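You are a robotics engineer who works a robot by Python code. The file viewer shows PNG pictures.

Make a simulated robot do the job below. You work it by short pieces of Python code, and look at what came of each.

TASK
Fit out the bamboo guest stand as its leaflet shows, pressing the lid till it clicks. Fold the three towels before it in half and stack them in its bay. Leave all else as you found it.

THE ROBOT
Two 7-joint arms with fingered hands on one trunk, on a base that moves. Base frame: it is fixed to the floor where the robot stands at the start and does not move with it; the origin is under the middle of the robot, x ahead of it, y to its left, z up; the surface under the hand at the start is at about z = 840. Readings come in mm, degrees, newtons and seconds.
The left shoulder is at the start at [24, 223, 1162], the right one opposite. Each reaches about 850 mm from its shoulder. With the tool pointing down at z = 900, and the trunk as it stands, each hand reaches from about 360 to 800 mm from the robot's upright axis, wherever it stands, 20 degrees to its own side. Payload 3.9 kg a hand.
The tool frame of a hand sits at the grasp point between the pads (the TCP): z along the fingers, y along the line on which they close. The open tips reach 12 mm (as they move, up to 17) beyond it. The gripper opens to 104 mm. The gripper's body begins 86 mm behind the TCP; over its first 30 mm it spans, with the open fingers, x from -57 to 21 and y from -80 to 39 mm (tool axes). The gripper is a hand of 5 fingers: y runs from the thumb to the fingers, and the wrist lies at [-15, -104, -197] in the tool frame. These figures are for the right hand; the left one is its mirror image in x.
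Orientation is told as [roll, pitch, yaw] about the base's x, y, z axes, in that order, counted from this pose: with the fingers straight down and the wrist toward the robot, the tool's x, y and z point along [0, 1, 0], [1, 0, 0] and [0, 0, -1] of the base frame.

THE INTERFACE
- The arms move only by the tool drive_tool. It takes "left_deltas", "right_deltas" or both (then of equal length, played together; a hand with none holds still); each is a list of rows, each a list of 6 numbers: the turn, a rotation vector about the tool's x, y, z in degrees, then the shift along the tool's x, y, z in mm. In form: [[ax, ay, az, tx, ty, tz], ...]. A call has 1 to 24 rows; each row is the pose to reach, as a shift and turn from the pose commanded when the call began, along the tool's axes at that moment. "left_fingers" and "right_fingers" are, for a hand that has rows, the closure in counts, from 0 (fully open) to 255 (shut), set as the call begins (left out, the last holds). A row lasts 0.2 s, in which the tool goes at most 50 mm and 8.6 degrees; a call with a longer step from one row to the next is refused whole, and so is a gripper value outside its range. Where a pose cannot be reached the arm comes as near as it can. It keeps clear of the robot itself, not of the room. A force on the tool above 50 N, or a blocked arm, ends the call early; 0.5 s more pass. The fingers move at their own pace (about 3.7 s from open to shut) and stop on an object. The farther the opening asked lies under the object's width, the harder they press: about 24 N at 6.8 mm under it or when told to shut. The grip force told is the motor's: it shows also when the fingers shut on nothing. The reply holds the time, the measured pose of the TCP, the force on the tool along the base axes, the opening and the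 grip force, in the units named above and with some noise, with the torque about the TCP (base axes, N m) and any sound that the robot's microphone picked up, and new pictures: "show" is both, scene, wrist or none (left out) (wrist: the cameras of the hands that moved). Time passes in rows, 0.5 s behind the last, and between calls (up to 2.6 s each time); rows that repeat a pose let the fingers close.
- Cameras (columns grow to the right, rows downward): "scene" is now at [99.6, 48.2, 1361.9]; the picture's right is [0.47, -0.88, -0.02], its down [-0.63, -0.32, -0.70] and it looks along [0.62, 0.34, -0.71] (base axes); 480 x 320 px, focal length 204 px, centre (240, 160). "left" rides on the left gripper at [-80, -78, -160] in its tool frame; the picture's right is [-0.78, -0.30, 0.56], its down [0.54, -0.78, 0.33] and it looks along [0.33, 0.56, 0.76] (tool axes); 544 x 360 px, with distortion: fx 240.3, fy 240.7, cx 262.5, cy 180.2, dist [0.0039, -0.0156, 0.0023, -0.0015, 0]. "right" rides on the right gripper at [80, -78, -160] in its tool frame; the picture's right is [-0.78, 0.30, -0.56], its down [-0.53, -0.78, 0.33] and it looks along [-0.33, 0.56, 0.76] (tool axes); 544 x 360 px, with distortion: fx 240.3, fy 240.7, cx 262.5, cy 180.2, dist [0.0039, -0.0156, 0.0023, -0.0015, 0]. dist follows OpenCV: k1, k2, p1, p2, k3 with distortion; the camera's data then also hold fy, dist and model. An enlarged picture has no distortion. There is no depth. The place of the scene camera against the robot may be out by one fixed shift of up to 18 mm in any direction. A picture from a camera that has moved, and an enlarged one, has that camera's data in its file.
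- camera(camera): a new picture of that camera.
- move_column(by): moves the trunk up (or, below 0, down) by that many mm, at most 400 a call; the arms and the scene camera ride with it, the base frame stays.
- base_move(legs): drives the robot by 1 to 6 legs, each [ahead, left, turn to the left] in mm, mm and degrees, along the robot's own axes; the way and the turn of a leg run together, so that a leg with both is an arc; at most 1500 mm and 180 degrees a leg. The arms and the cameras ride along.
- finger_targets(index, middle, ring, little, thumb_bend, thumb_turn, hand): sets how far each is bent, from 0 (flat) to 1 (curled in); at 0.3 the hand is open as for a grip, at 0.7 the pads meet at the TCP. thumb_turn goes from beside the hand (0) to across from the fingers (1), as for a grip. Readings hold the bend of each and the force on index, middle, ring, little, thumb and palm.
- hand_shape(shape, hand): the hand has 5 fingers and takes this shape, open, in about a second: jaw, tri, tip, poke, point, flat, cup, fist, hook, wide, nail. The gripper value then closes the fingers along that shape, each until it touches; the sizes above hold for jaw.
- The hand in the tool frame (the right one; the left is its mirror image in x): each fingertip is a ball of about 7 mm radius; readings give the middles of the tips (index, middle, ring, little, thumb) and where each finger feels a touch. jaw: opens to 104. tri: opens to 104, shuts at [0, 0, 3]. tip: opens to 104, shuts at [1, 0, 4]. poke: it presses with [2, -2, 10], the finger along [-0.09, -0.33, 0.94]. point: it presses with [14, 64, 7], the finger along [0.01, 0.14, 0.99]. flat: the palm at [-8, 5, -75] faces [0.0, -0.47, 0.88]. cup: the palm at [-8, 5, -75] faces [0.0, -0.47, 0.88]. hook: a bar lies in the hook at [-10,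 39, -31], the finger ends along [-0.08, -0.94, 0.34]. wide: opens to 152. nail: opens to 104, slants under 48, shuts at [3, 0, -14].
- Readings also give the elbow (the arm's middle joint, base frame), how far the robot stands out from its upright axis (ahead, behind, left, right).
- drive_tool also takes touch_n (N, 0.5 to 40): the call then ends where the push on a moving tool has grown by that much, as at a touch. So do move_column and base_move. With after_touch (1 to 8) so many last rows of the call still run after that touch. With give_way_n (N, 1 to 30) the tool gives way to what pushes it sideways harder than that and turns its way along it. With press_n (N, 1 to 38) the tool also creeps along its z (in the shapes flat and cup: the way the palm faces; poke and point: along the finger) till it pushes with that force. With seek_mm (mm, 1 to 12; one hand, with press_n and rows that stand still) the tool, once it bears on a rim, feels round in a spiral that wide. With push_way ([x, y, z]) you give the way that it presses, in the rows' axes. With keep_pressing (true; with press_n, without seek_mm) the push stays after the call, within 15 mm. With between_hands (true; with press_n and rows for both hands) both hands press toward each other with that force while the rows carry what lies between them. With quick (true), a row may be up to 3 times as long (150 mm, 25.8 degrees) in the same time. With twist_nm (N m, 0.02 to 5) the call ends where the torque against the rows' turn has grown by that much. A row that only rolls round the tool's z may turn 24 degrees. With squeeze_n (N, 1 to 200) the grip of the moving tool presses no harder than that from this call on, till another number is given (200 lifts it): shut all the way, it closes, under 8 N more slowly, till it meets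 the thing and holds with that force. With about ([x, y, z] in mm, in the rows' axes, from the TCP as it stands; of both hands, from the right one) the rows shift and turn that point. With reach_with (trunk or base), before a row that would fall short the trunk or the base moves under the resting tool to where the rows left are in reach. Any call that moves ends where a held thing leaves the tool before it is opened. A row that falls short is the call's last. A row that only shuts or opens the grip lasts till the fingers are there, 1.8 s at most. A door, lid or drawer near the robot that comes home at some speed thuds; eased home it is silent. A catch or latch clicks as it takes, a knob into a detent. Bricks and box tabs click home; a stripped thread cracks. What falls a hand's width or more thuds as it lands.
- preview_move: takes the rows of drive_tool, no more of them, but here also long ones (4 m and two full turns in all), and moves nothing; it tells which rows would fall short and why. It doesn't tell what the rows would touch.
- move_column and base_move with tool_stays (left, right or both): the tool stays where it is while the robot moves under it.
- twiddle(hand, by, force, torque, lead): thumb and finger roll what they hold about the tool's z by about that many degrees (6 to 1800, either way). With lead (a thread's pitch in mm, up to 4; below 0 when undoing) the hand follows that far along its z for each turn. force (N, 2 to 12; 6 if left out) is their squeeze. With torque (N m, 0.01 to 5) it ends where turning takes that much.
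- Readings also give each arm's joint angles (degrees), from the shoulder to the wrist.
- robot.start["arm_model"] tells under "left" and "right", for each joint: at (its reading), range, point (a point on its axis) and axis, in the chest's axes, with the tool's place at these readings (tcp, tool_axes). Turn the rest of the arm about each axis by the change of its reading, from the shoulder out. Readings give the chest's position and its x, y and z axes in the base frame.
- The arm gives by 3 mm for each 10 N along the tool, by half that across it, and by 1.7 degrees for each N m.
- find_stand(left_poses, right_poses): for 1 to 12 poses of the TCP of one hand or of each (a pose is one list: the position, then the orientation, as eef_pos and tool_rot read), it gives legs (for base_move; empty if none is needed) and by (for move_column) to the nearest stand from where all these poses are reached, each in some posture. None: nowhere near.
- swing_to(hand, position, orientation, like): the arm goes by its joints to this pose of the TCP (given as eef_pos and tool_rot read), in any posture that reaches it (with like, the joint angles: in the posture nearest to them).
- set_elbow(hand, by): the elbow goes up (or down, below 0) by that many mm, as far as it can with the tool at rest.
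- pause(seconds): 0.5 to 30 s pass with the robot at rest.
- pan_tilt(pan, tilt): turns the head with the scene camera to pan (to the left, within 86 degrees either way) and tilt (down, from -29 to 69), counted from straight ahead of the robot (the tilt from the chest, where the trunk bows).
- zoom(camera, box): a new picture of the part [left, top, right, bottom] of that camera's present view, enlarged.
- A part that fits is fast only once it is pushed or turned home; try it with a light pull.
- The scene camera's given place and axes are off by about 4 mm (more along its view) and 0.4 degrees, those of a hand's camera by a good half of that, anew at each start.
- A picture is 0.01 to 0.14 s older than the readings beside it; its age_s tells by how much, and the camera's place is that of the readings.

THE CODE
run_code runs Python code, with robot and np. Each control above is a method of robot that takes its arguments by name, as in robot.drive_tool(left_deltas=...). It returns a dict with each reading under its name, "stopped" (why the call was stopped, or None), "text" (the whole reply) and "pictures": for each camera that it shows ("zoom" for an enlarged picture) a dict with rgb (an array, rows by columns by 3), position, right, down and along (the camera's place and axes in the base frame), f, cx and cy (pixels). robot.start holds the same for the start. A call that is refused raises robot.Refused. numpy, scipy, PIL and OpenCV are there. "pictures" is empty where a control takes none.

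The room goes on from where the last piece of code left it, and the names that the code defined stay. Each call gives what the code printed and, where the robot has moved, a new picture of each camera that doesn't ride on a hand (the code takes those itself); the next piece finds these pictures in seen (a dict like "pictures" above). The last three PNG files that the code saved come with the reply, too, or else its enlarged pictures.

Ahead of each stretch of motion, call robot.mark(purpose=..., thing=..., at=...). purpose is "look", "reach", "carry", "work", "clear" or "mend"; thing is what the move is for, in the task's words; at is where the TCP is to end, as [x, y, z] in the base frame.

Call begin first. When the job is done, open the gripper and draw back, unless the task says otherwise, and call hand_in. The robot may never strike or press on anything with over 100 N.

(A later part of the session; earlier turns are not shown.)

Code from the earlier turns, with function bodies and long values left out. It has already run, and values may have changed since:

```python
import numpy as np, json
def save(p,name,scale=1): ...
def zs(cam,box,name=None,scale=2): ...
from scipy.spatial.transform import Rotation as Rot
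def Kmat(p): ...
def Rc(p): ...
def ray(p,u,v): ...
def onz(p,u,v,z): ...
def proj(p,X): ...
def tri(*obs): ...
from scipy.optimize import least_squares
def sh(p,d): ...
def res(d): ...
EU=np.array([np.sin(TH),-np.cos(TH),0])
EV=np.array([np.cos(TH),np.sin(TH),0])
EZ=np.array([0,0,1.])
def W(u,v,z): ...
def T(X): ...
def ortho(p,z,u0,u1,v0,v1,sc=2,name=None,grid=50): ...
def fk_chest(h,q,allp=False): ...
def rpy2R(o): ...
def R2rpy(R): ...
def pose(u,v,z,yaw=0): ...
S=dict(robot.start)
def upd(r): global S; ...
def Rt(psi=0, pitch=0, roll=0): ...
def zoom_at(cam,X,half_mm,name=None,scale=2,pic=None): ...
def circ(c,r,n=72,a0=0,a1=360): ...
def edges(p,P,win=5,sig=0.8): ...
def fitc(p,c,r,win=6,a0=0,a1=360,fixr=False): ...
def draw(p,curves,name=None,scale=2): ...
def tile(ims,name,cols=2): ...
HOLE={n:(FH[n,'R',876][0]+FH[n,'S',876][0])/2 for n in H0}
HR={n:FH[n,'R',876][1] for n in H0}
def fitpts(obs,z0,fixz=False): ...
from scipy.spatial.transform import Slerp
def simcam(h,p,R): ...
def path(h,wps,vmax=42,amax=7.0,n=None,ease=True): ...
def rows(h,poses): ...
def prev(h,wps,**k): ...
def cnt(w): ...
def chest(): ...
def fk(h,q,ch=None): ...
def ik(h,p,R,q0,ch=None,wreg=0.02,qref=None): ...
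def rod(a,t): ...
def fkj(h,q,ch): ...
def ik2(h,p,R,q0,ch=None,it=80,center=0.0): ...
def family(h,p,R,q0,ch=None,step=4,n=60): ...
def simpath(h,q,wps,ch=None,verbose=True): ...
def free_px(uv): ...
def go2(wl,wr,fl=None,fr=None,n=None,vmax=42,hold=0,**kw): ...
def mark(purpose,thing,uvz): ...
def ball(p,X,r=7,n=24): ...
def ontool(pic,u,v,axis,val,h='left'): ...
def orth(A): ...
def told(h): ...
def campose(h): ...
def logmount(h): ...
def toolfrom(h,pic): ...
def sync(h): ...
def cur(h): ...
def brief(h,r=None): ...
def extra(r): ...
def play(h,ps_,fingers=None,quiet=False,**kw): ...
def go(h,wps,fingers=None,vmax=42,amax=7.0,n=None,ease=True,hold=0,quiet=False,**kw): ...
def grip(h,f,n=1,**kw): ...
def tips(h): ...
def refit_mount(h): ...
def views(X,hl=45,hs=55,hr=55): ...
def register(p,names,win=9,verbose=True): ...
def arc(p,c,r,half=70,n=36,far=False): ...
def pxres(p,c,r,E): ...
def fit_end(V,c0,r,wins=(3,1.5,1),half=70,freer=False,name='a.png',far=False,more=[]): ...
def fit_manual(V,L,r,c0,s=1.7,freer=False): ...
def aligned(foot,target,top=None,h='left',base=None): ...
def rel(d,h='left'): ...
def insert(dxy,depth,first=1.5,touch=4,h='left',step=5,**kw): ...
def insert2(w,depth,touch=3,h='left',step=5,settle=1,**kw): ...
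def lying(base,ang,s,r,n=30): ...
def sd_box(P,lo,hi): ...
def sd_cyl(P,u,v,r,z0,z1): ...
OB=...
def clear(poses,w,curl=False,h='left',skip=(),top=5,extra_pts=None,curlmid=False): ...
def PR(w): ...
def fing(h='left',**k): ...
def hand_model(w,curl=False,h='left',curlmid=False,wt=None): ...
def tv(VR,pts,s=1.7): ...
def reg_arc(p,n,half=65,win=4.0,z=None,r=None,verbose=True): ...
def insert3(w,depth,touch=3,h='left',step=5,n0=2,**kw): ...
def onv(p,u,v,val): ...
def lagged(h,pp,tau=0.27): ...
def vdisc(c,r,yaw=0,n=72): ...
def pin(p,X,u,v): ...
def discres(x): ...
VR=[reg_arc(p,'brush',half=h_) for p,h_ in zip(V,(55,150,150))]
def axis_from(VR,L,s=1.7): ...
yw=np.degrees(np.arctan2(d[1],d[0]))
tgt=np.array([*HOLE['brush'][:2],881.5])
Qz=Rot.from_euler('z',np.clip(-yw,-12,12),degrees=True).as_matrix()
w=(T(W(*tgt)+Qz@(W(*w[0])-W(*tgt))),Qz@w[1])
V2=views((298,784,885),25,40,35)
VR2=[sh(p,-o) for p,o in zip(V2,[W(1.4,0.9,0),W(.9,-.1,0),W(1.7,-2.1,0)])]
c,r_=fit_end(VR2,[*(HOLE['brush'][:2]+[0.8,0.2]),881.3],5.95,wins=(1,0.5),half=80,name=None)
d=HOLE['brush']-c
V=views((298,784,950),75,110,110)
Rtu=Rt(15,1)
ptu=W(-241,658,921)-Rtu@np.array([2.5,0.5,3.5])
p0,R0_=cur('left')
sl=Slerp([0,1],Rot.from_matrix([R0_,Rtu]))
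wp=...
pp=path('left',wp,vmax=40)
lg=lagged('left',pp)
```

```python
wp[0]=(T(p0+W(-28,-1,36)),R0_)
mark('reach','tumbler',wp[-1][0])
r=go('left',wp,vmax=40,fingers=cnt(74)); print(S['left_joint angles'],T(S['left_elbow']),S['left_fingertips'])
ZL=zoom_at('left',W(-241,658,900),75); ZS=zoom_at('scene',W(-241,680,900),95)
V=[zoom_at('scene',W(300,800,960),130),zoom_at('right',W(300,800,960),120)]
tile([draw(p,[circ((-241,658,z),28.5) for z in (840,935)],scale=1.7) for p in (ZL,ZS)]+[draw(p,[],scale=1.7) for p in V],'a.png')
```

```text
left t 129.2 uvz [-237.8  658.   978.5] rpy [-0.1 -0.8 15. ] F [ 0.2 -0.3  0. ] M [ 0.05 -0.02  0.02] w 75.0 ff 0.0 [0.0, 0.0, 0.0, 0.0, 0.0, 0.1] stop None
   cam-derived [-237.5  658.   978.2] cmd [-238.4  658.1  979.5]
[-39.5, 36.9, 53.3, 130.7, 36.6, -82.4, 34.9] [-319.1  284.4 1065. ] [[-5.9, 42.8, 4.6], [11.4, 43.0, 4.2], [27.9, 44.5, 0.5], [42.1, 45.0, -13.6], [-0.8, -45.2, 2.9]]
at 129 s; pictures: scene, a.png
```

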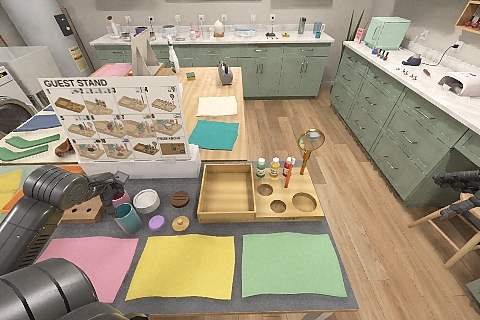

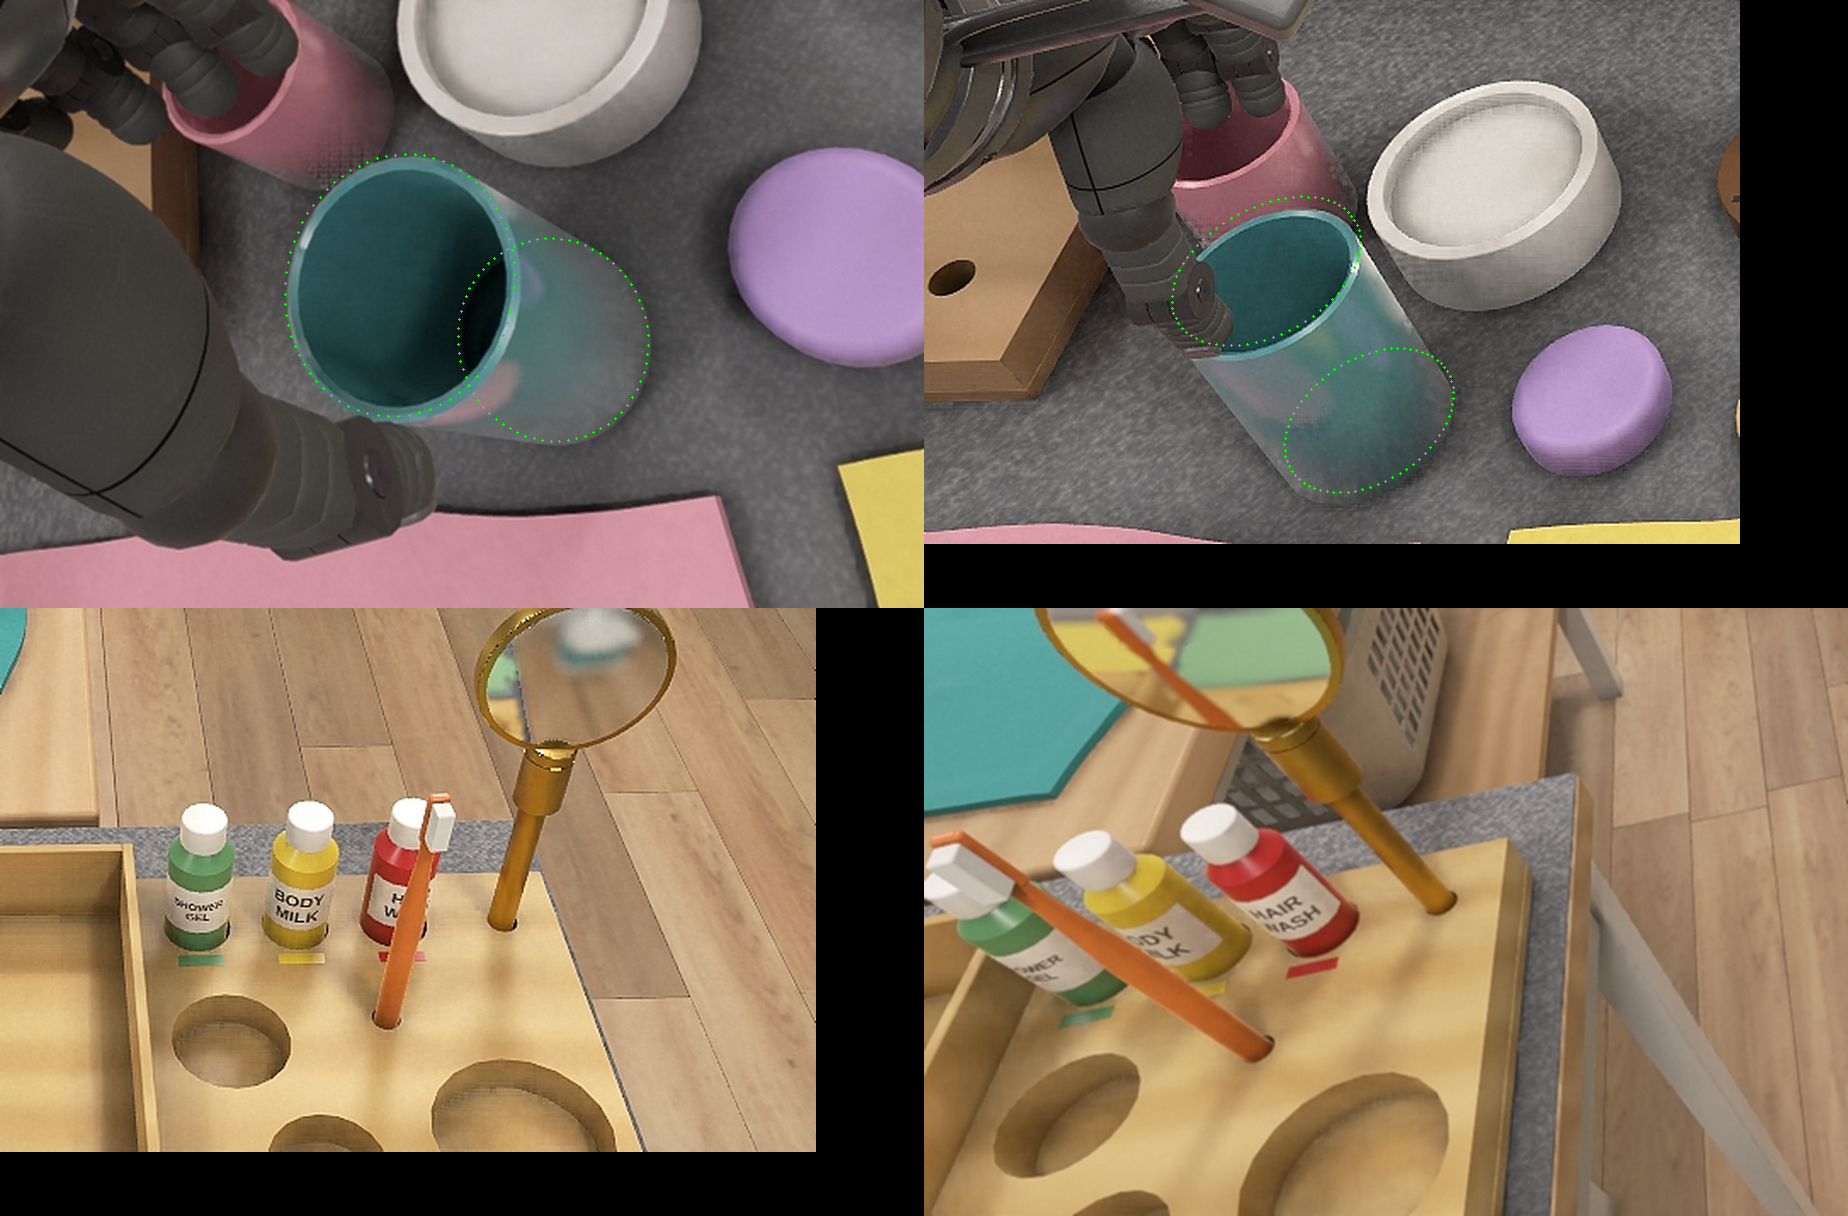

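```python
sync('left'); ptu=W(-241,656.7,921)-Rtu@np.array([2.5,0.5,3.5])
mark('reach','tumbler',T(ptu))
r=go('left',[(T(ptu+EZ*28),Rtu),(T(ptu),Rtu)],vmax=16,fingers=cnt(68))
r=fing(index=0.7,middle=0.7,thumb_bend=0.7)
ZL=zoom_at('left',W(-241,658,900),75); tile([draw(ZL,[circ((-241,657.3,z),28.3) for z in (840,935)],scale=1.7)],'a.png',1)
sync('left'); p0,R0_=cur('left'); foot_t=R0_.T@(W(-241,657,840)-p0)
Rtu2=Rt(40,1,-0); pf=W(*HOLE['tumbler'][:2],892)-Rtu2@foot_t+W(1.5,1,0); sl=Slerp([0,1],Rot.from_matrix([R0_,Rtu2]))
wp=[(T(p0+W(0,2,50)),R0_),((-190,700,1020),sl(.1).as_matrix()),((-20,760,1030),sl(.5).as_matrix()),((170,770,1025),sl(.95).as_matrix()),(T(pf+W(-5,0,25)),Rtu2),(T(pf),Rtu2)]
held=np.array([[*(foot_t+R0_.T@(EZ*s_+22*(np.cos(t)*EU+np.sin(t)*EV))),6.5] for s_ in (6.5,45,88) for t in np.linspace(0,6.28,12)])
pp=path('left',wp,vmax=40); print(len(pp)); clear(lagged('left',pp)[10:],58,skip=('tumbler',),extra_pts=held); clear([(pf-EZ*38,Rtu2)],70,skip=('tumbler',))
q=simpath('left',np.array(S['left_joint angles']),[(tuple(np.round(a).tolist()),b) for a,b in wp])
```

```text
left t 130.7 uvz [-237.9  656.6  924.4] rpy [-0.2 -0.8 15. ] F [ 0.3 -0.1  0.2] M [0.03 0.01 0.03] w 67.5 ff 0.0 [0.0, 0.1, 0.1, 0.0, 0.0, 0.1] stop None
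   cam-derived [-237.8  656.5  924.2] cmd [-238.4  656.8  924.5]
left t 132.0 uvz [-237.5  656.   926.9] rpy [-0.1 -1.  15. ] F [ 0.6 -2.   4.3] M [0.03 0.01 0.04] w 51.7 ff 7.3 [2.8, 3.4, 0.0, 0.0, 8.2, 0.0] stop None
  > left_mean force: [-0.86, -1.04, 2.01]
  > left_touch: [[-7.1, 37.0, 1.9], [11.5, 36.7, 7.7], -, -, [1.6, -19.1, 5.9]]
  > right_mean force: [-0.51, 0.28, 1.32]
   bend [0.42, 0.42, 0.44, 0.44, 0.61, 1.0] tips [[-9.8, 40.9, 6.7], [12.5, 40.8, 7.4], [27.7, 41.5, 0.2], [42.0, 42.8, -12.9], [2.4, -24.9, 3.7]]
16
clearance [((5.0, 'held', 74), 'wallR'), ((17.2, 'held', 89), 'deck'), ((20.7, 'held', 4), 'dish'), ((25.2, 'held', 0), 'table'), ((28.6, 'index', 89), 'green')]
clearance [((13.3, 'index', 0), 'green'), ((29.6, 'middle', 0), 'wallR'), ((33.3, 'thumb', 0), 'brushhead'), ((42.6, 'thumb', 0), 'brush'), ((47.7, 'index', 0), 'yellow')]
    (-237.0, 658.0, 977.0) [-39.  37.  53. 130.  36. -82.  34.] err 0.0 elbow [-316.  282. 1064.]
    (-190, 700, 1020) [-28.  50.  44. 130.  36. -93.  47.] err 0.0 elbow [-327.  367. 1084.]
    (-20, 760, 1030) [  28.   52.  -19.  119.   24. -114.   76.] err 0.0 elbow [-229.  536. 1096.]
    (170, 770, 1025) [  74.   34.  -75.   92.   43. -115.  115.] err 0.0 elbow [ -73.  633. 1194.]
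    (219.0, 774.0, 1004.0) [  74.   25.  -77.   81.   41. -113.  116.] err 0.0 elbow [ -21.  629. 1187.]
    (224.0, 774.0, 979.0) [  72.   23.  -78.   79.   39. -110.  116.] err 0.0 elbow [ -16.  625. 1175.]
at 132 s; pictures: scene, a.png
```

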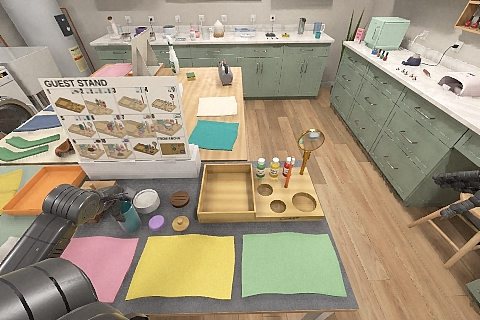

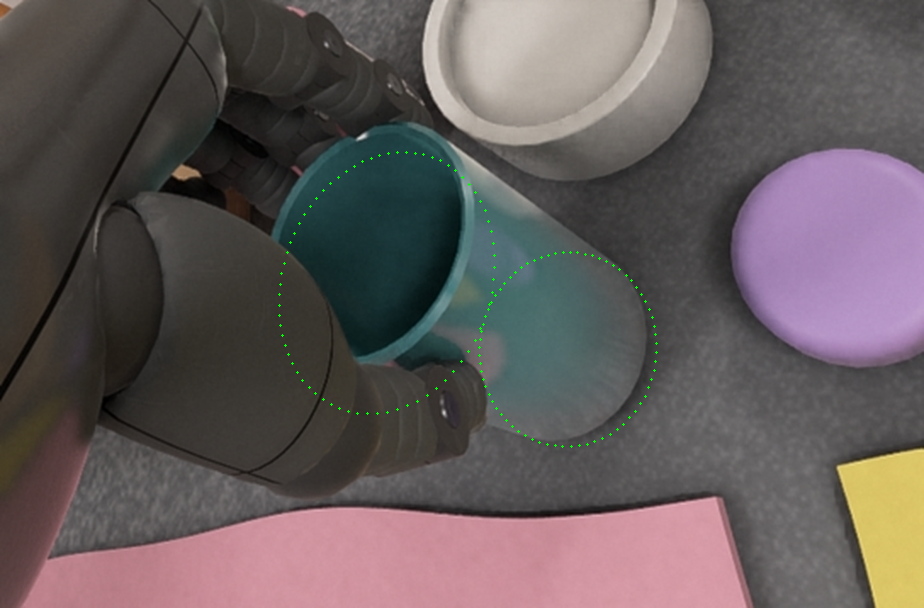

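```python
mark('carry','tumbler',T(pf))
r=go('left',[(T(p0+W(0,-3,45)),R0_)],vmax=18); print(S['left_fingertips'])
ZL=zoom_at('left',W(-241,658,940),75); ZS=zoom_at('scene',W(-241,670,930),95)
tile([draw(p,[],scale=1.7) for p in (ZL,ZS)],'a.png')
```

```text
left t 133.2 uvz [-238.2  653.8  969.5] rpy [-0.2 -0.8 15. ] F [ 0.3 -0.4 -1.2] M [ 0.06 -0.03  0.02] w 51.7 ff 7.1 [3.8, 3.8, 0.1, 0.0, 7.3, 0.0] stop None
   cam-derived [-238.   653.5  969.3] cmd [-237.4  652.9  971.7]
  > left_touch: [[-7.1, 37.3, 0.7], [10.9, 37.0, 8.0], -, -, [1.9, -19.2, 5.6]]
[[-8.9, 41.2, 7.1], [13.1, 41.6, 7.8], [27.7, 41.5, 0.2], [42.0, 42.8, -12.9], [2.5, -24.2, 3.7]]
at 133 s; pictures: scene, a.png
```

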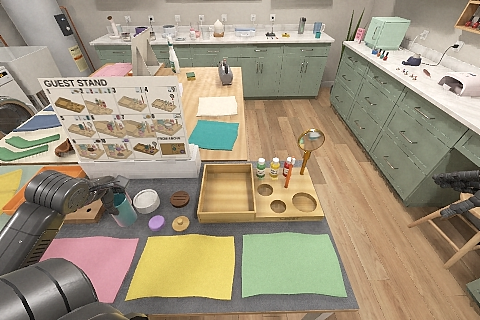

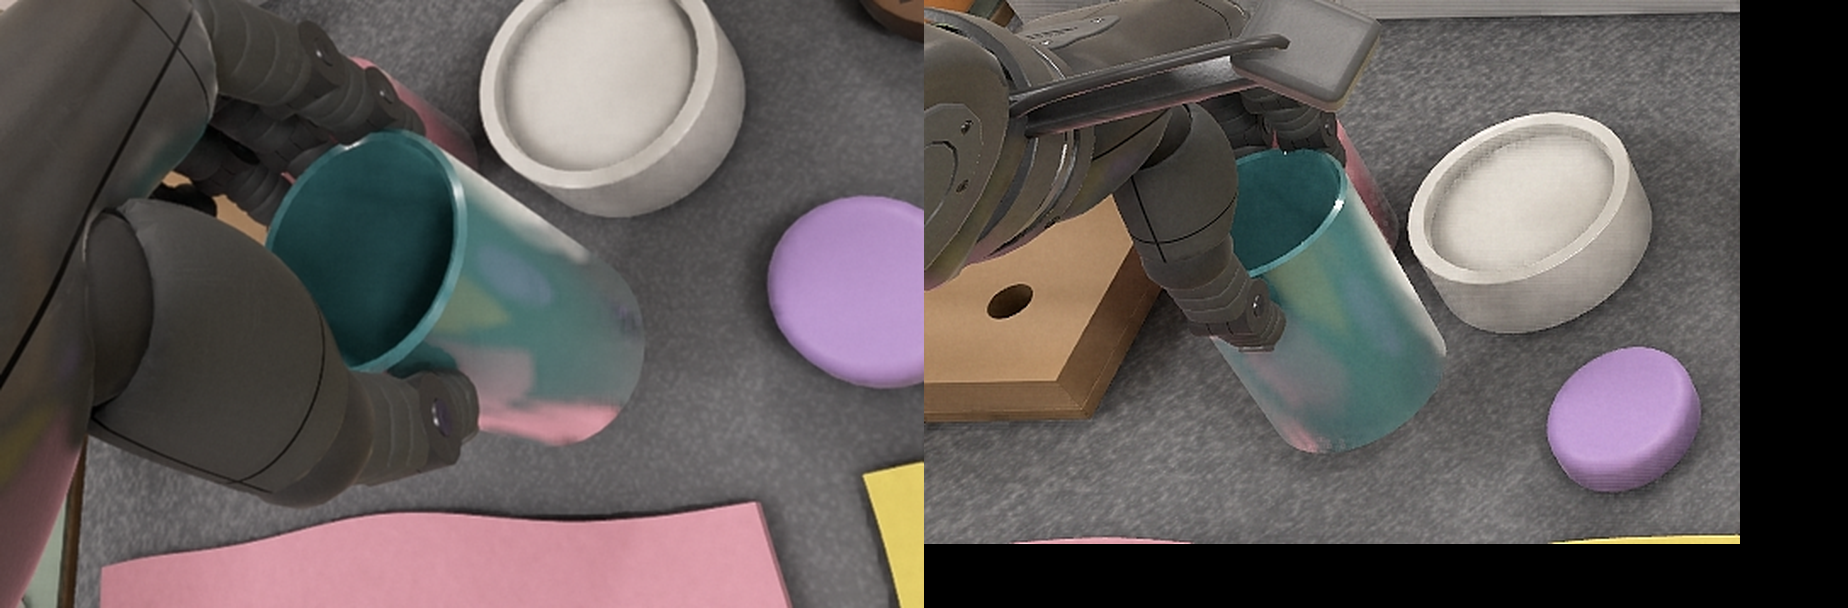

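```python
def cylfit(VR,top,bot,r,Hh,c0,s=1.7,rb=None,freeH=False):
    offs=[(0,0),(924,0),(0,608)]
    def f(x):
        a=W(x[3],x[4],100); a/=np.linalg.norm(a); F=W(*x[:3]); out=[]; H_=x[5] if freeH else Hh
        for L_,C_,rr in ((top,F+a*H_,r),(bot,F,rb or r)):
            for p,l,o in zip(VR,L_,offs):
                for u,v in l:
                    o_,d=ray(p,(u-o[0])/s,(v-o[1])/s); X=o_+d*((C_-o_)@a)/(d@a); out.append(np.linalg.norm(X-C_)-rr)
        return np.r_[out,0.01*(x[5]-Hh)]
    res=least_squares(f,[*c0,0,0,Hh]); print('cyl',res.x,'max res',np.abs(res.fun).max().round(2)); x=res.x
    return x[:3],x[:3]+[x[3],x[4],100]
ZSs=sh(ZS,W(0,4,0))
c,top=cylfit([ZL,ZSs],[[(268,235),(310,165),(395,129),(450,165),(467,230),(435,320),(385,370)],[(1255,155),(1305,149),(1340,168),(1342,210),(1300,255),(1255,280)]],[[(625,280),(645,345),(625,410),(570,444)],[(1446,362),(1425,408),(1380,442),(1320,454)]],28.3,95,(-241,654,884))
```

```text
cyl [-242.   658.   883.    -2.6    5.8   95. ] max res 1.28
at 133 s; pictures: none, as the robot has not moved
```

```python
sync('left'); p0,R0_=cur('left'); foot_t=R0_.T@(W(*c)-p0); up_t=R0_.T@(W(*top)-W(*c)); up_t/=np.linalg.norm(up_t)
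def upright(R,dpsi,up_t):
    a=R@up_t; ax=np.cross(a,EZ); Q=Rot.from_rotvec(ax/(np.linalg.norm(ax)+1e-12)*np.arccos(np.clip(a[2],-1,1))).as_matrix()
    return Rot.from_euler('z',dpsi,degrees=True).as_matrix()@Q@R
def cylpts(foot_t,up_t,r,Hh):
    a=np.cross(up_t,[1,0,0]); a/=np.linalg.norm(a); b=np.cross(up_t,a)
    return np.array([[*(foot_t+up_t*s_+(r-4)*(np.cos(t)*a+np.sin(t)*b)),4] for s_ in np.linspace(4,Hh-4,4) for t in np.linspace(0,6.28,20)])
Rtu2=upright(R0_,17,up_t); pf=W(*HOLE['tumbler'][:2],890)-Rtu2@foot_t+W(2,1,0); sl=Slerp([0,1],Rot.from_matrix([R0_,Rtu2]))
wp=[((-200,700,1015),sl(.1).as_matrix()),((-20,770,1030),sl(.4).as_matrix()),((170,772,1032),sl(.9).as_matrix()),(T(pf+W(-3,0,35)),Rtu2),(T(pf),Rtu2)]
held=cylpts(foot_t,up_t,28.3,95)
pp=path('left',wp,vmax=38); print(len(pp)); clear(lagged('left',pp)[5:],68,skip=('tumbler',),extra_pts=held); clear([(pf-EZ*36,Rtu2)],80,skip=('tumbler',))
q=simpath('left',np.array(S['left_joint angles']),[(tuple(np.round(a).tolist()),b) for a,b in wp]); prev('left',wp+[(T(pf-EZ*36),Rtu2)])
```

```text
16
clearance [((6.5, 'held', 79), 'wallR'), ((15.4, 'held', 94), 'deck'), ((21.1, 'held', 3), 'dish'), ((29.3, 'index', 94), 'green'), ((40.1, 'held', 0), 'soap')]
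clearance [((15.0, 'index', 0), 'green'), ((33.7, 'middle', 0), 'wallR'), ((37.1, 'palm', 0), 'brushhead'), ((41.4, 'index', 0), 'yellow'), ((49.7, 'thumb', 0), 'deck')]
    (-200, 700, 1015) [-29.  48.  45. 129.  36. -91.  44.] err 0.0 elbow [-326.  359. 1079.]
    (-20, 770, 1030) [  26.   53.  -17.  119.   24. -109.   71.] err 0.0 elbow [-235.  533. 1096.]
    (170, 772, 1032) [  70.   35.  -71.   97.   35. -115.  105.] err 0.0 elbow [ -81.  630. 1179.]
    (226.0, 766.0, 1011.0) [  71.   24.  -73.   86.   33. -114.  108.] err 0.0 elbow [ -22.  625. 1171.]
    (229.0, 766.0, 976.0) [  68.   23.  -75.   84.   31. -111.  110.] err 0.0 elbow [ -20.  620. 1155.]
16 every row is in reach
left fingertips at the last pose, as now bent (base frame): [[809.0, 204.0, 934.0], [790.0, 216.0, 933.0], [776.0, 222.0, 941.0], [764.0, 229.0, 954.0], [767.0, 153.0, 931.0]]
at 133 s; pictures: scene
```

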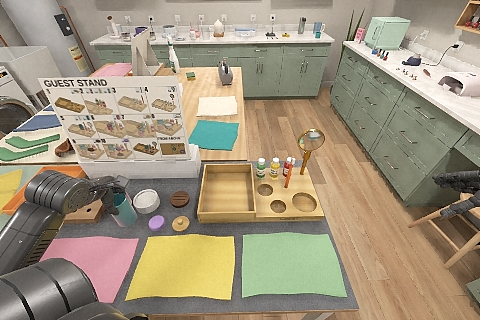

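```python
Rtu2=upright(R0_,0,up_t); pf=W(*HOLE['tumbler'][:2],890)-Rtu2@foot_t+W(2,1,0); sl=Slerp([0,1],Rot.from_matrix([R0_,Rtu2]))
wp=[((-205,695,1018),sl(.2).as_matrix()),((-20,770,1030),sl(.6).as_matrix()),((190,768,1030),Rtu2),(T(pf+W(0,0,35)),Rtu2),(T(pf),Rtu2)]
pp=path('left',wp,vmax=36); print(len(pp)); clear(lagged('left',pp)[5:],68,skip=('tumbler',),extra_pts=held); clear([(pf-EZ*36,Rtu2)],80,skip=('tumbler',))
mark('carry','tumbler',T(pf))
r=go('left',wp,vmax=36); print(S['left_joint angles'],T(S['left_elbow']))
V=views((218,772,920),75,90,95); tile([draw(p,[],scale=1.7) for p in V],'a.png')
```

```text
17
clearance [((7.8, 'held', 84), 'wallR'), ((15.3, 'held', 99), 'deck'), ((22.4, 'held', 2), 'dish'), ((29.7, 'index', 99), 'green'), ((40.6, 'held', 0), 'soap')]
clearance [((13.8, 'middle', 0), 'green'), ((31.5, 'index', 0), 'yellow'), ((35.5, 'ring', 0), 'wallR'), ((43.8, 'palm', 0), 'brushhead'), ((49.7, 'thumb', 0), 'deck')]
left t 137.9 uvz [225.2 764.2 973.3] rpy [ 0.6 -4.6 14.7] F [ 0.2 -0.6 -1. ] M [ 0.05 -0.03  0.03] w 51.7 ff 7.1 [3.7, 3.7, 0.0, 0.0, 7.2, 0.0] stop None
   cam-derived [225.3 764.  973.1] cmd [226.3 764.  975.8]
  > left_touch: [[-6.8, 37.1, 1.5], [11.1, 36.9, 7.4], -, -, [2.2, -19.0, 5.6]]
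[46.2, 19.8, -45.5, 94.1, 2.9, -108.6, 76.0] [ -33.6  568.6 1060. ]
at 138 s; pictures: scene, a.png
```

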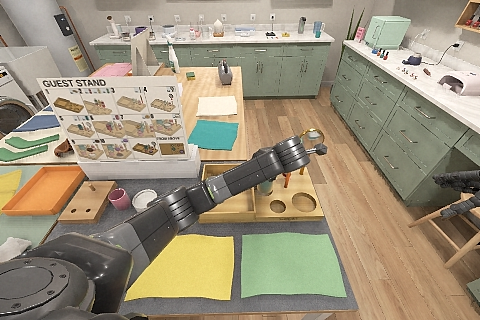

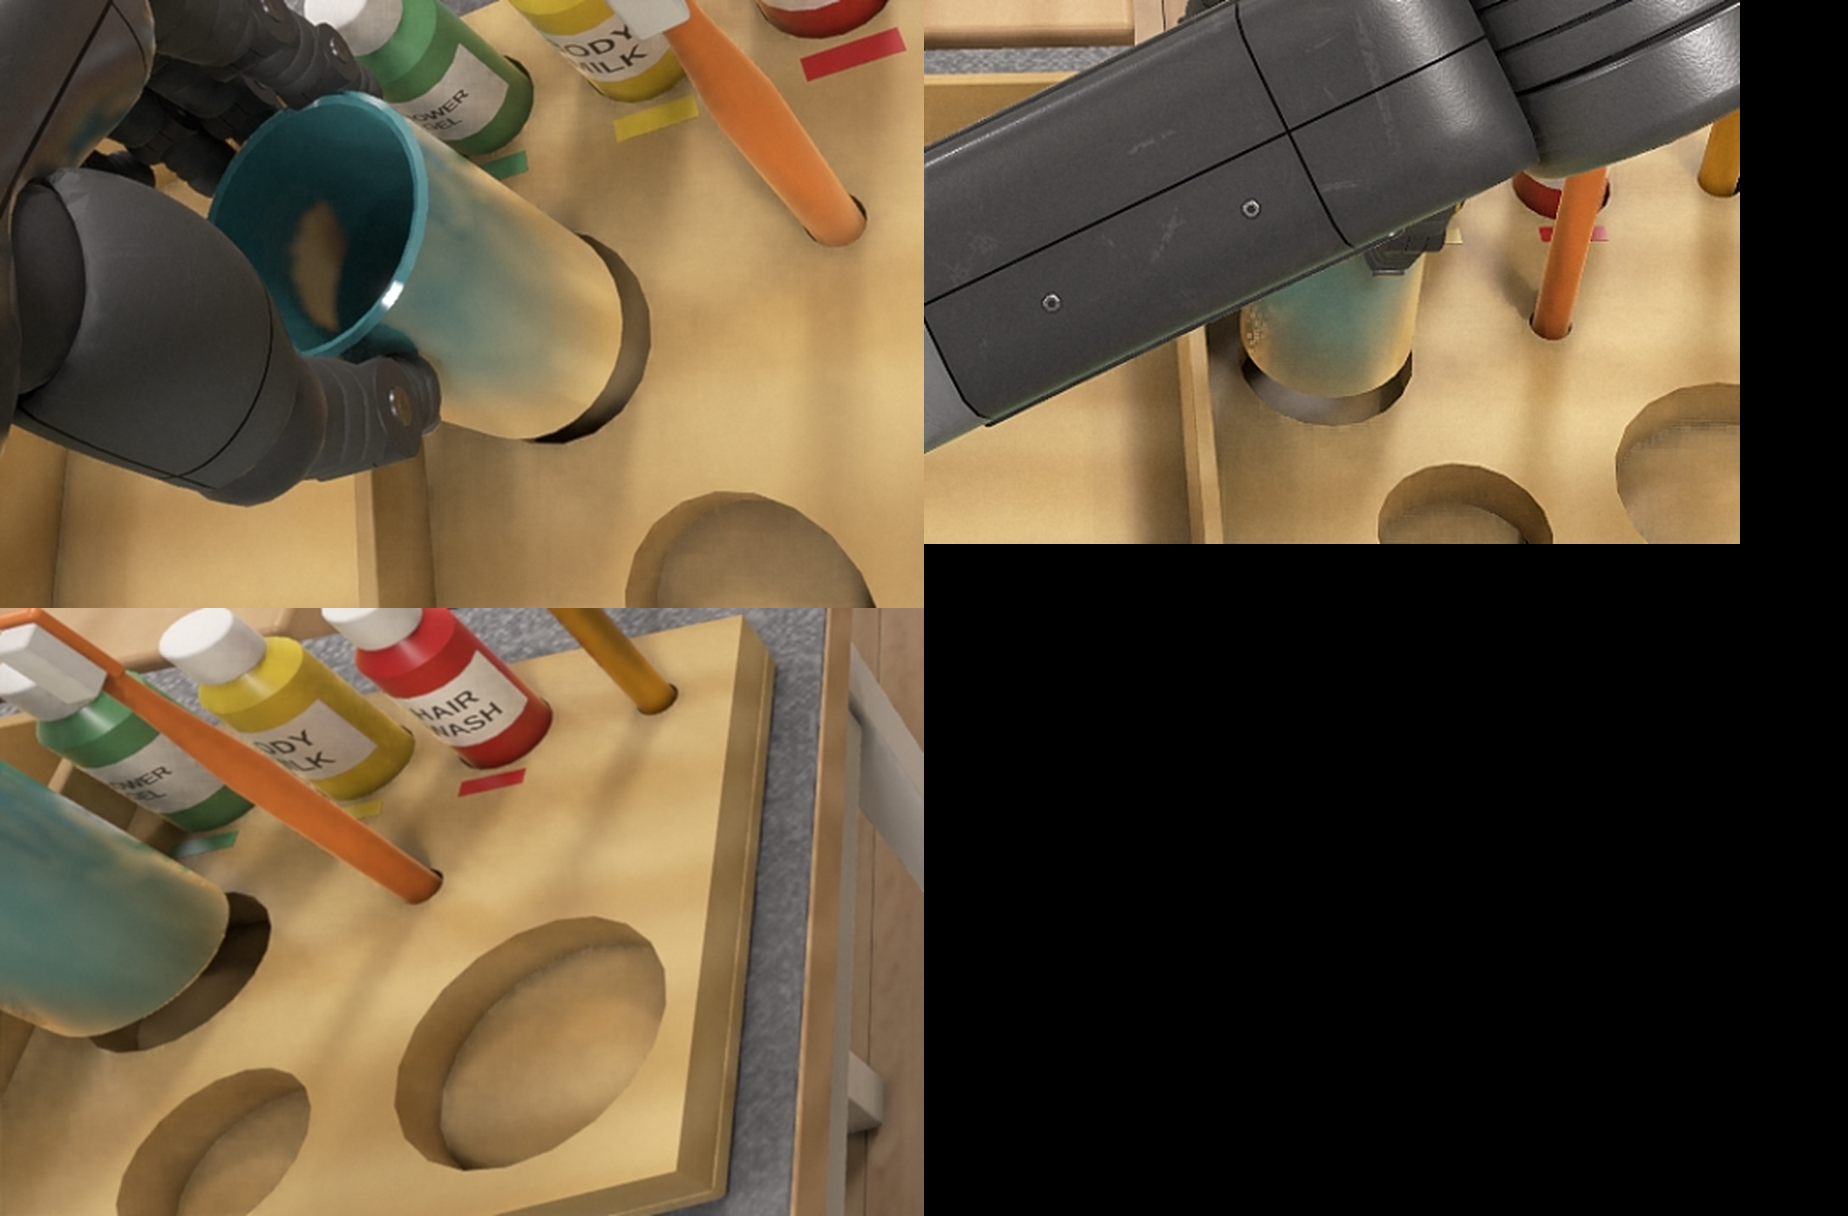

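```python
def reg_man(V,n,L,s=1.7,r=None):
    offs=[(0,0),(924,0),(0,608)]; out=[]
    for p,l,o in zip(V,L,offs):
        if not l: out.append(p); continue
        Q=np.array([T(onz(p,(u-o[0])/s,(v-o[1])/s,HOLE[n][2]))[:2] for u,v in l]); rr=r or HR[n]
        f=least_squares(lambda x:np.linalg.norm(Q-x,axis=1)-rr,HOLE[n][:2]); d=f.x-HOLE[n][:2]; print('   reg',d,np.abs(f.fun).max().round(2)); out.append(sh(p,-W(*d,0)))
    return out
VR=reg_man(V,'tumbler',[[(590,236),(632,268),(650,325),(636,388),(600,432),(555,443)],[(1243,375),(1265,405),(1320,424),(1375,416),(1408,385)],[(245,893),(270,925),(255,970),(205,1022),(150,1048),(105,1049)]])
c,top=cylfit(VR,[[(210,215),(255,135),(345,91),(405,120),(428,200),(400,300),(345,348)],[],[]],[[(600,258),(622,320),(606,380),(570,422),(520,439)],[(1243,347),(1270,380),(1325,398),(1380,388),(1410,358)],[(229,905),(215,955),(165,1005),(110,1033),(60,1035)]],28.3,95,(218,772,888))
c2,r_=fit_end(VR,c,28.3,wins=(0.8,0.6),half=55,name='a.png',more=[circ(HOLE['tumbler'],HR['tumbler'],36)]); print(HOLE['tumbler']-c2)
```

```text
reg [2.2 1.7] 0.63
   reg [ 0.9 -0.2] 0.61
   reg [ 1.4 -0.9] 0.24
cyl [217.  771.  890.1   1.6  -0.3  95. ] max res 1.43
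end [217.4 771.2 890.4] r 28.3 res [0.12, 0.26, 0.15]
[  0.7   1.2 -14.4]
at 138 s; pictures: a.png
```

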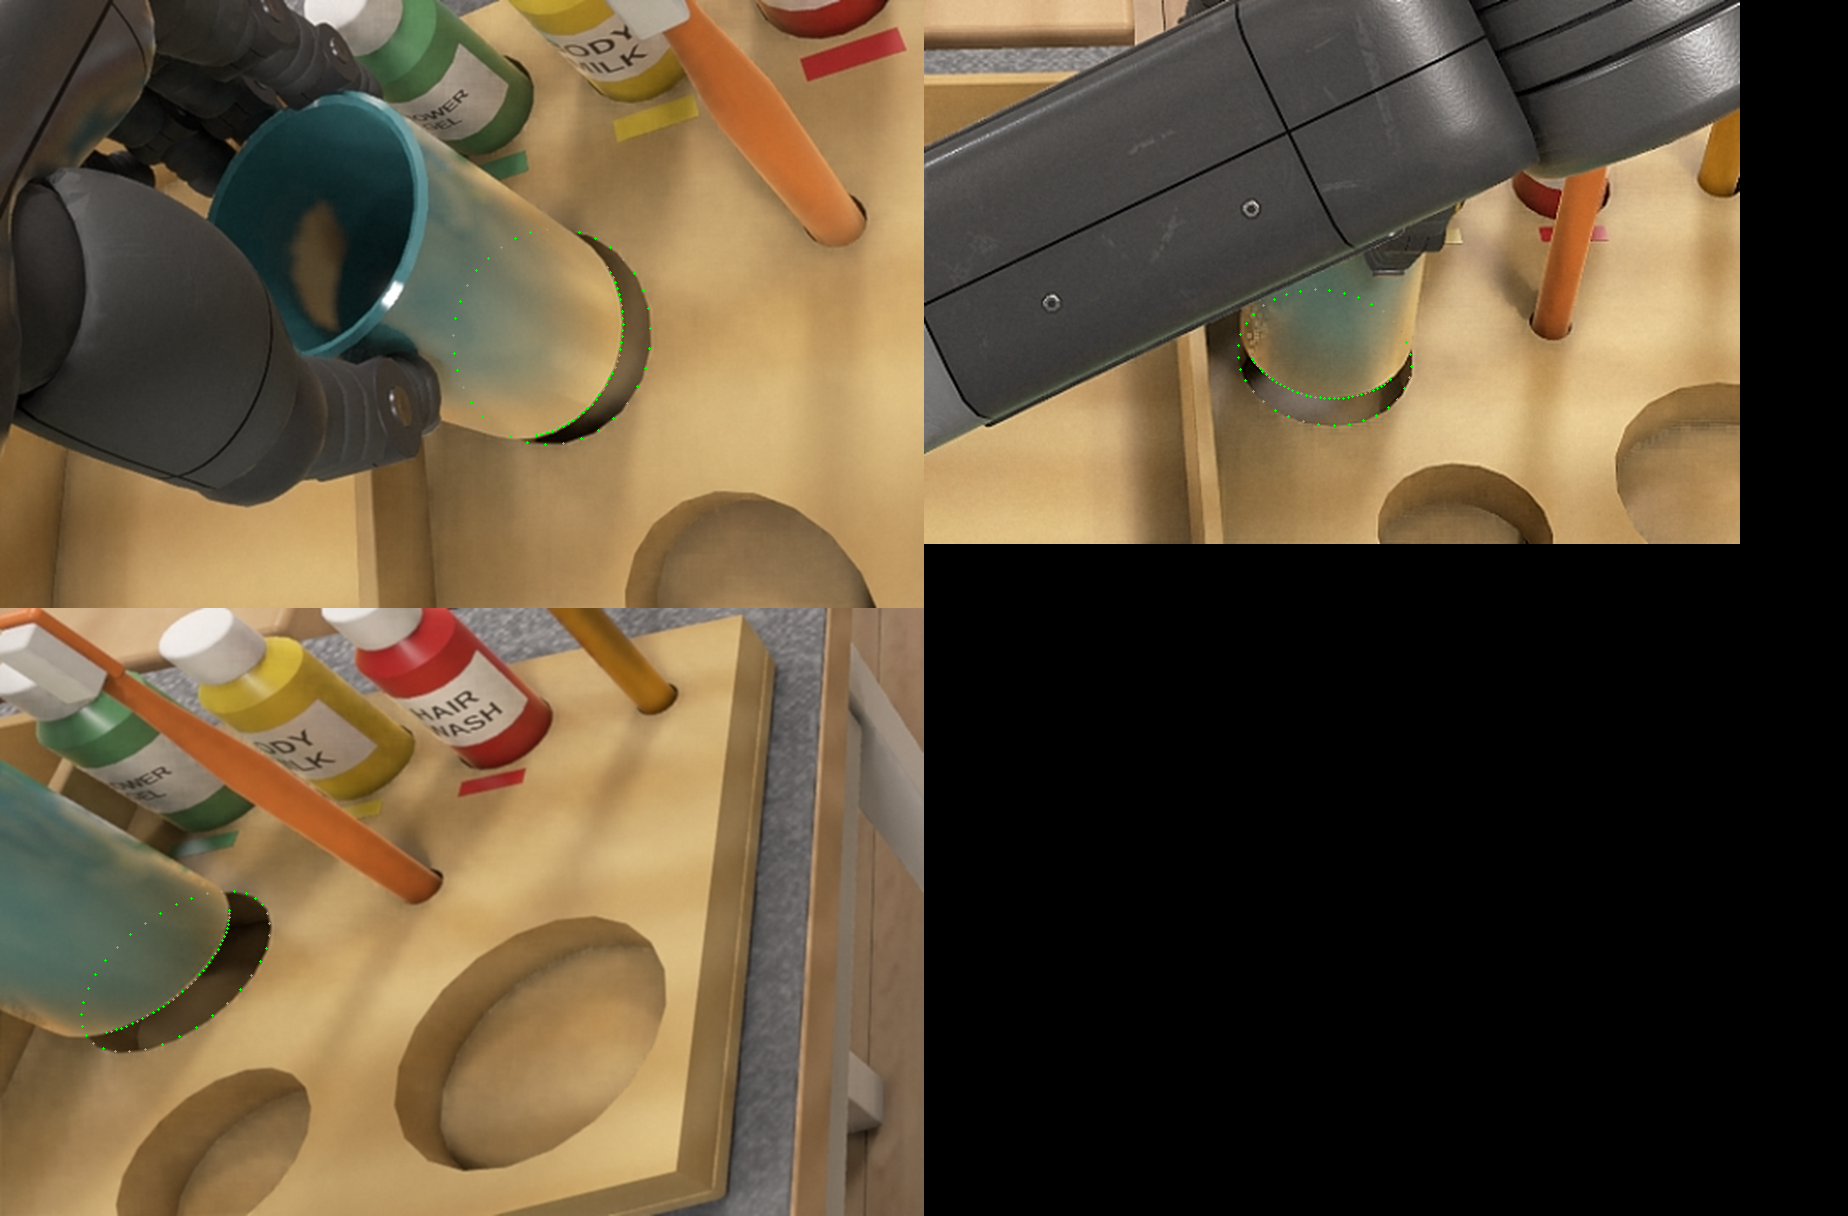

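```python
sync('left'); cc=(c+c2)/2; w=aligned(cc,[*HOLE['tumbler'][:2],883],top=cc+[1.2,0,100]); print(w[0])
mark('carry','tumbler',w[0]-[0,0,29])
r=insert3(w,32,touch=3.5,n0=1)
V=views((218,772,920),75,90,95)
ZJ=zoom_at('scene',W(-260,740,880),85)
tile([draw(p,[],scale=1.7) for p in list(V)+[ZJ]],'a.png')
```

```text
[225.2 765.3 965.9]
left t 140.6 uvz [225.3 765.9 937.8] rpy [ 0.1 -4.4 15.2] F [ 0.3 -0.4  0.1] M [ 0.03 -0.02  0.02] w 51.9 ff 7.7 [3.8, 3.6, 0.0, 0.0, 7.3, 0.0] stop stopped in row 9 (left hand): the force on the tool changed by as much as was asked; the commanded pose now lies on the row's line, as far along as the tool got
   cam-derived [225.3 765.8 937.5] cmd [225.3 765.8 937.5]
  > left_touch: [[-6.5, 35.7, 1.6], [11.2, 36.1, 7.9], -, -, [2.9, -18.8, 5.2]]
  > stopped in row 9 (left hand): the force on the tool changed by as much as was asked; the commanded pose now lies on the row's line, as far along as the tool got
at 141 s; pictures: scene, a.png
```

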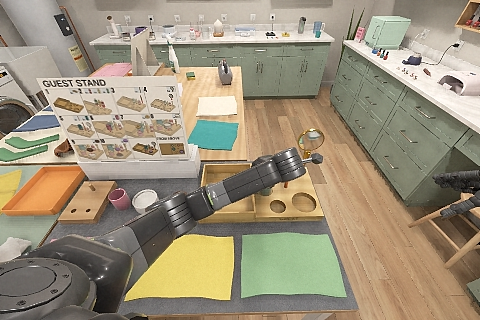

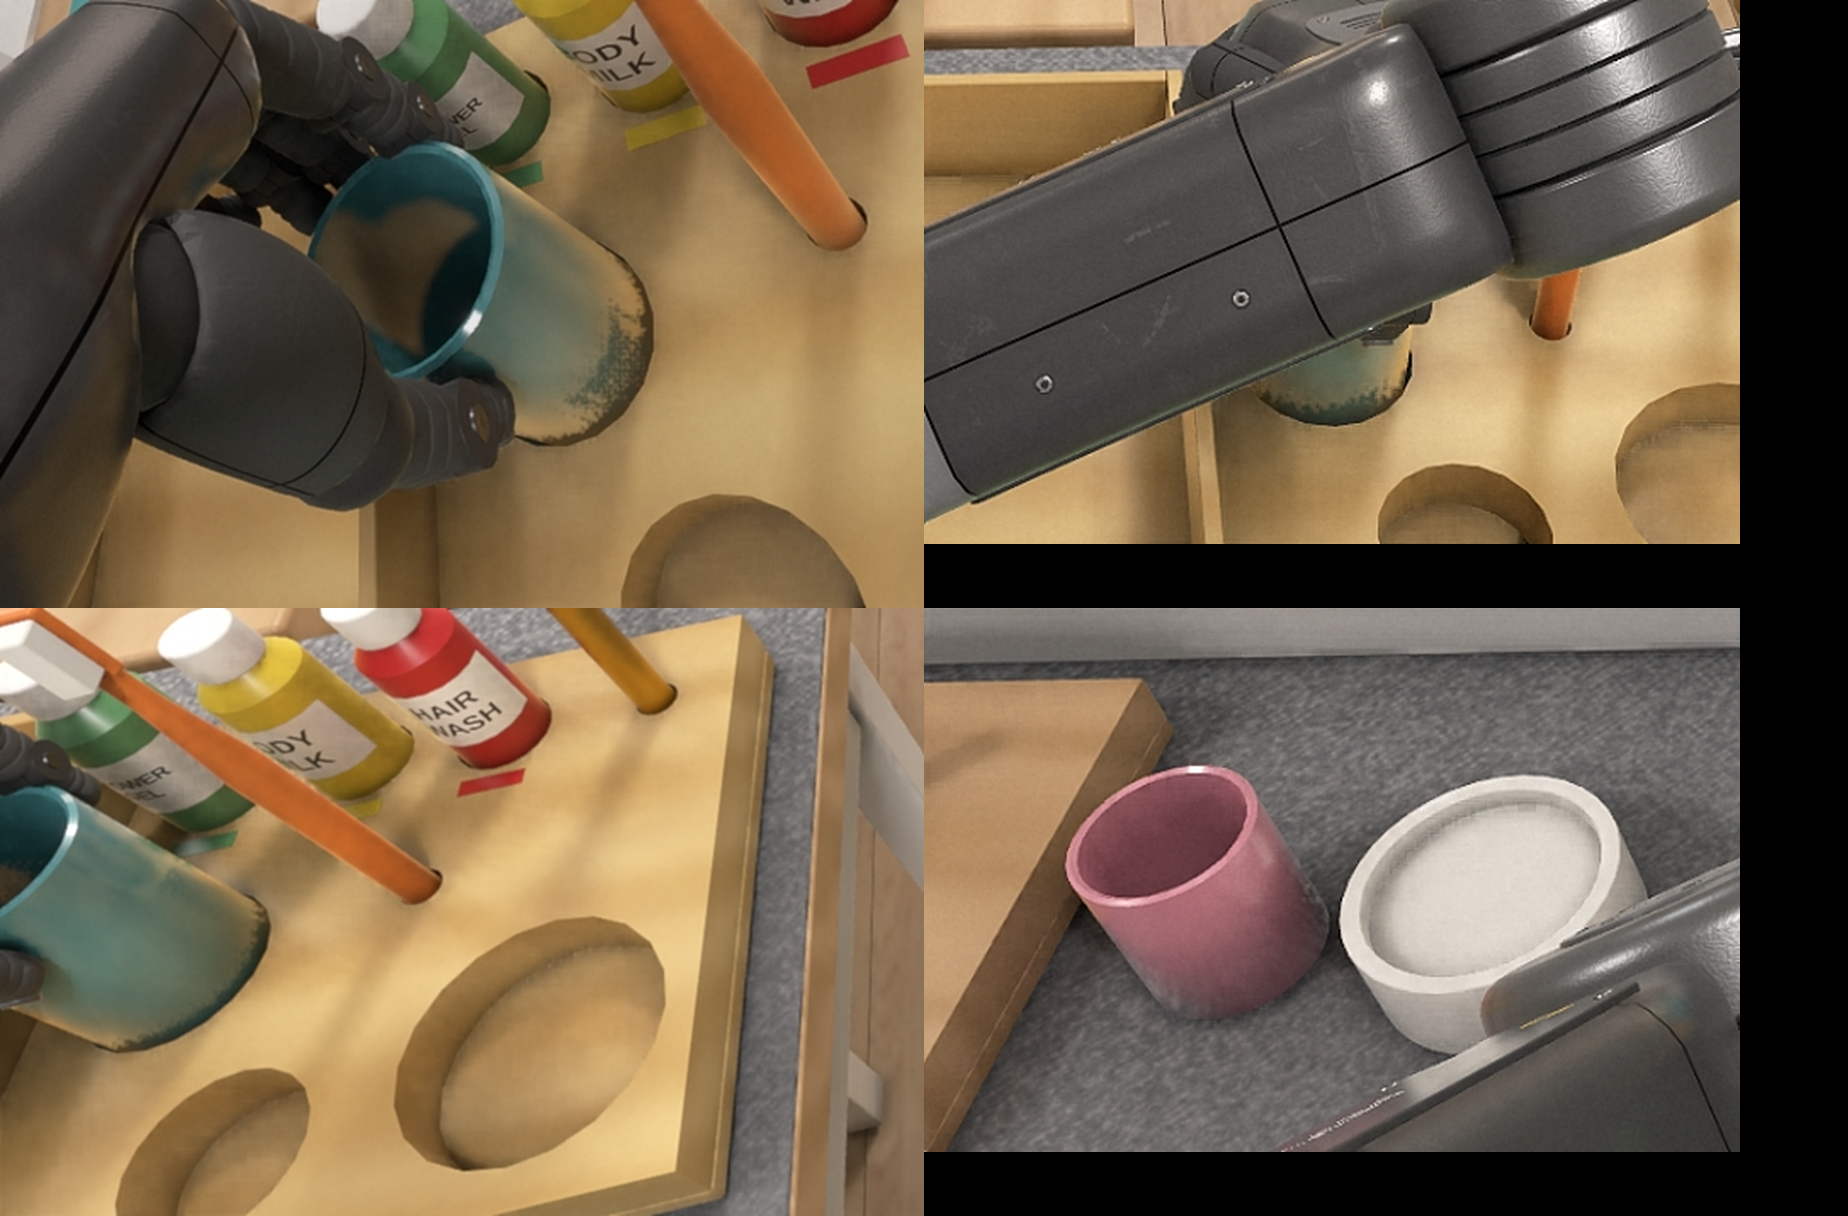

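```python
def sub(L): return [(u-924,v-608) for u,v in L]
ZJs=sh(ZJ,W(0,3,0))
jt=sub([(1066,865),(1100,805),(1195,765),(1259,805),(1215,872),(1120,908)]); jb=sub([(1329,925),(1305,975),(1260,1008),(1210,1020),(1175,1005)])
xb=fitpts([(ZJs,1.7,jb)],840,True)[0]; print('jar base',xb)
for z in (898,902,906): print(z,fitpts([(ZJs,1.7,jt)],z,True)[0][[0,1,3]])
dt=sub([(1339,920),(1385,840),(1520,774),(1619,835),(1560,945),(1425,993)])
for z in (872,876,880): print('dish',z,fitpts([(ZJs,1.7,dt)],z,True)[0][[0,1,3]])
OB['tumbler']=('c',218,772.4,28.5,854,950)
for psi,rol in ((-45,0),(-60,0),(-60,10),(-75,0),(-75,10),(70,0)):
    R=Rt(psi,1,rol); p=W(*HOLE['jar'][:2],905)-R@np.array([2.5,0.5,3.5]); print(psi,rol,end=' '); clear([(p,R)],66,skip=('jar',),top=3); print('   ',ik2('left',p,R,[40,20,-45,94,3,-100,30])[0].round())
```

```text
jar base [-302.9  745.1  841.1   24.9]
898 [-307.2  748.4   27.2]
902 [-304.3  745.2   27. ]
906 [-301.3  742.1   26.8]
dish 872 [-217.3  748.3   41.6]
dish 876 [-215.1  745.3   41.3]
dish 880 [-212.9  742.3   41.1]
-45 0 clearance [((2.2, 'little', 0), 'tumbler'), ((21.3, 'thumb', 0), 'deck'), ((26.7, 'ring', 0), 'brush')]
    [ 29.  25. -35. 104.  24. -76.  24.]
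-60 0 clearance [((16.1, 'little', 0), 'tumbler'), ((21.3, 'thumb', 0), 'deck'), ((25.0, 'little', 0), 'brush')]
    [ 31.  29. -36. 101.  37. -70.   8.]
-60 10 clearance [((20.5, 'index', 0), 'deck'), ((21.5, 'little', 0), 'tumbler'), ((28.0, 'little', 0), 'brush')]
    [ 32.  29. -41. 104.  26. -72.  11.]
-75 0 clearance [((21.3, 'thumb', 0), 'deck'), ((21.9, 'little', 0), 'brush'), ((22.9, 'palm', 0), 'brushhead')]
    [ 34.  31. -37.  96.  52. -68. -11.]
-75 10 clearance [((20.5, 'index', 0), 'deck'), ((25.4, 'thumb', 0), 'wallR'), ((27.1, 'thumb', 0), 'wallF')]
    [ 34.  33. -42. 102.  40. -66.  -5.]
70 0 clearance [((10.8, 'index', 0), 'tumbler'), ((21.3, 'thumb', 0), 'deck'), ((24.6, 'ring', 0), 'wallR')]
    [  38.  -23.   -3.   65.  -56. -115.   97.]
at 141 s; pictures: none, as the robot has not moved
```

```python
OB['jar']=('c',-303.5,745,27,840,903); OB['dish']=('c',-215.5,746,41.3,840,877)
mark('clear','tumbler',(225,766,1000))
r=fing(index=0.385,middle=0.385,thumb_bend=0.5); sync('left')
Rj=Rt(-10,1); pj=W(-303.5,745,890)-Rj@np.array([2.5,1.5,5])
p0,R0_=cur('left'); sl=Slerp([0,1],Rot.from_matrix([R0_,Rj]))
wp=[(T(p0+W(-1,0,45)),R0_),((170,765,1020),sl(0.1).as_matrix()),((-30,770,1010),sl(0.5).as_matrix()),((-250,750,985),sl(0.95).as_matrix()),(T(pj+EZ*50),Rj)]
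pp=path('left',wp,vmax=40); print(len(pp)); lg=lagged('left',pp); clear(lg,72,skip=('tumbler',)); clear([(pj,Rj)],66,skip=('jar',))
q=simpath('left',np.array(S['left_joint angles']),[(tuple(np.round(a).tolist()),b) for a,b in wp+[(T(pj),Rj)]])
```

```text
left t 141.8 uvz [224.9 765.8 937.8] rpy [ 0.1 -4.4 15.2] F [ 0.4 -0.6  0. ] M [ 0.07 -0.04  0.03] w 73.0 ff 0.1 [0.1, 0.1, 0.0, 0.1, 0.0, 0.0] stop None
  > left_mean force: [-0.33, -0.56, 0.11]
  > right_mean force: [-0.26, 0.13, 1.31]
   bend [0.35, 0.36, 0.44, 0.44, 0.47, 1.0] tips [[-5.9, 53.5, 4.3], [11.7, 50.7, 4.9], [27.7, 41.5, 0.2], [42.0, 42.8, -12.9], [3.8, -33.8, 3.3]]
16
clearance [((14.6, 'middle', 0), 'green'), ((32.5, 'index', 0), 'yellow'), ((32.9, 'ring', 0), 'wallR'), ((35.4, 'thumb', 99), 'jar'), ((44.9, 'palm', 0), 'brushhead')]
clearance [((35.2, 'index', 0), 'dish'), ((43.4, 'little', 0), 'block'), ((43.8, 'thumb', 0), 'table'), ((64.4, 'middle', 0), 'box'), ((65.6, 'middle', 0), 'leaflet')]
    (224.0, 766.0, 983.0) [  47.   21.  -45.   95.    4. -109.   76.] err 0.0 elbow [ -32.  572. 1065.]
    (170, 765, 1020) [  46.   29.  -40.  106.   10. -113.   71.] err 0.0 elbow [ -81.  580. 1074.]
    (-30, 770, 1010) [ 14.  66. -12. 121.  35. -86.  63.] err 0.0 elbow [-294.  504. 1138.]
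    (-250, 750, 985) [-42.  55.  52. 107.  61. -63.  10.] err 0.0 elbow [-354.  355. 1130.]
    (-301.0, 743.0, 945.0) [-43.  52.  52.  98.  66. -57.  -4.] err 0.0 elbow [-351.  337. 1121.]
    (-301.0, 743.0, 895.0) [-41.  50.  45.  94.  65. -51.  -6.] err 0.0 elbow [-344.  337. 1107.]
at 142 s; pictures: scene
```

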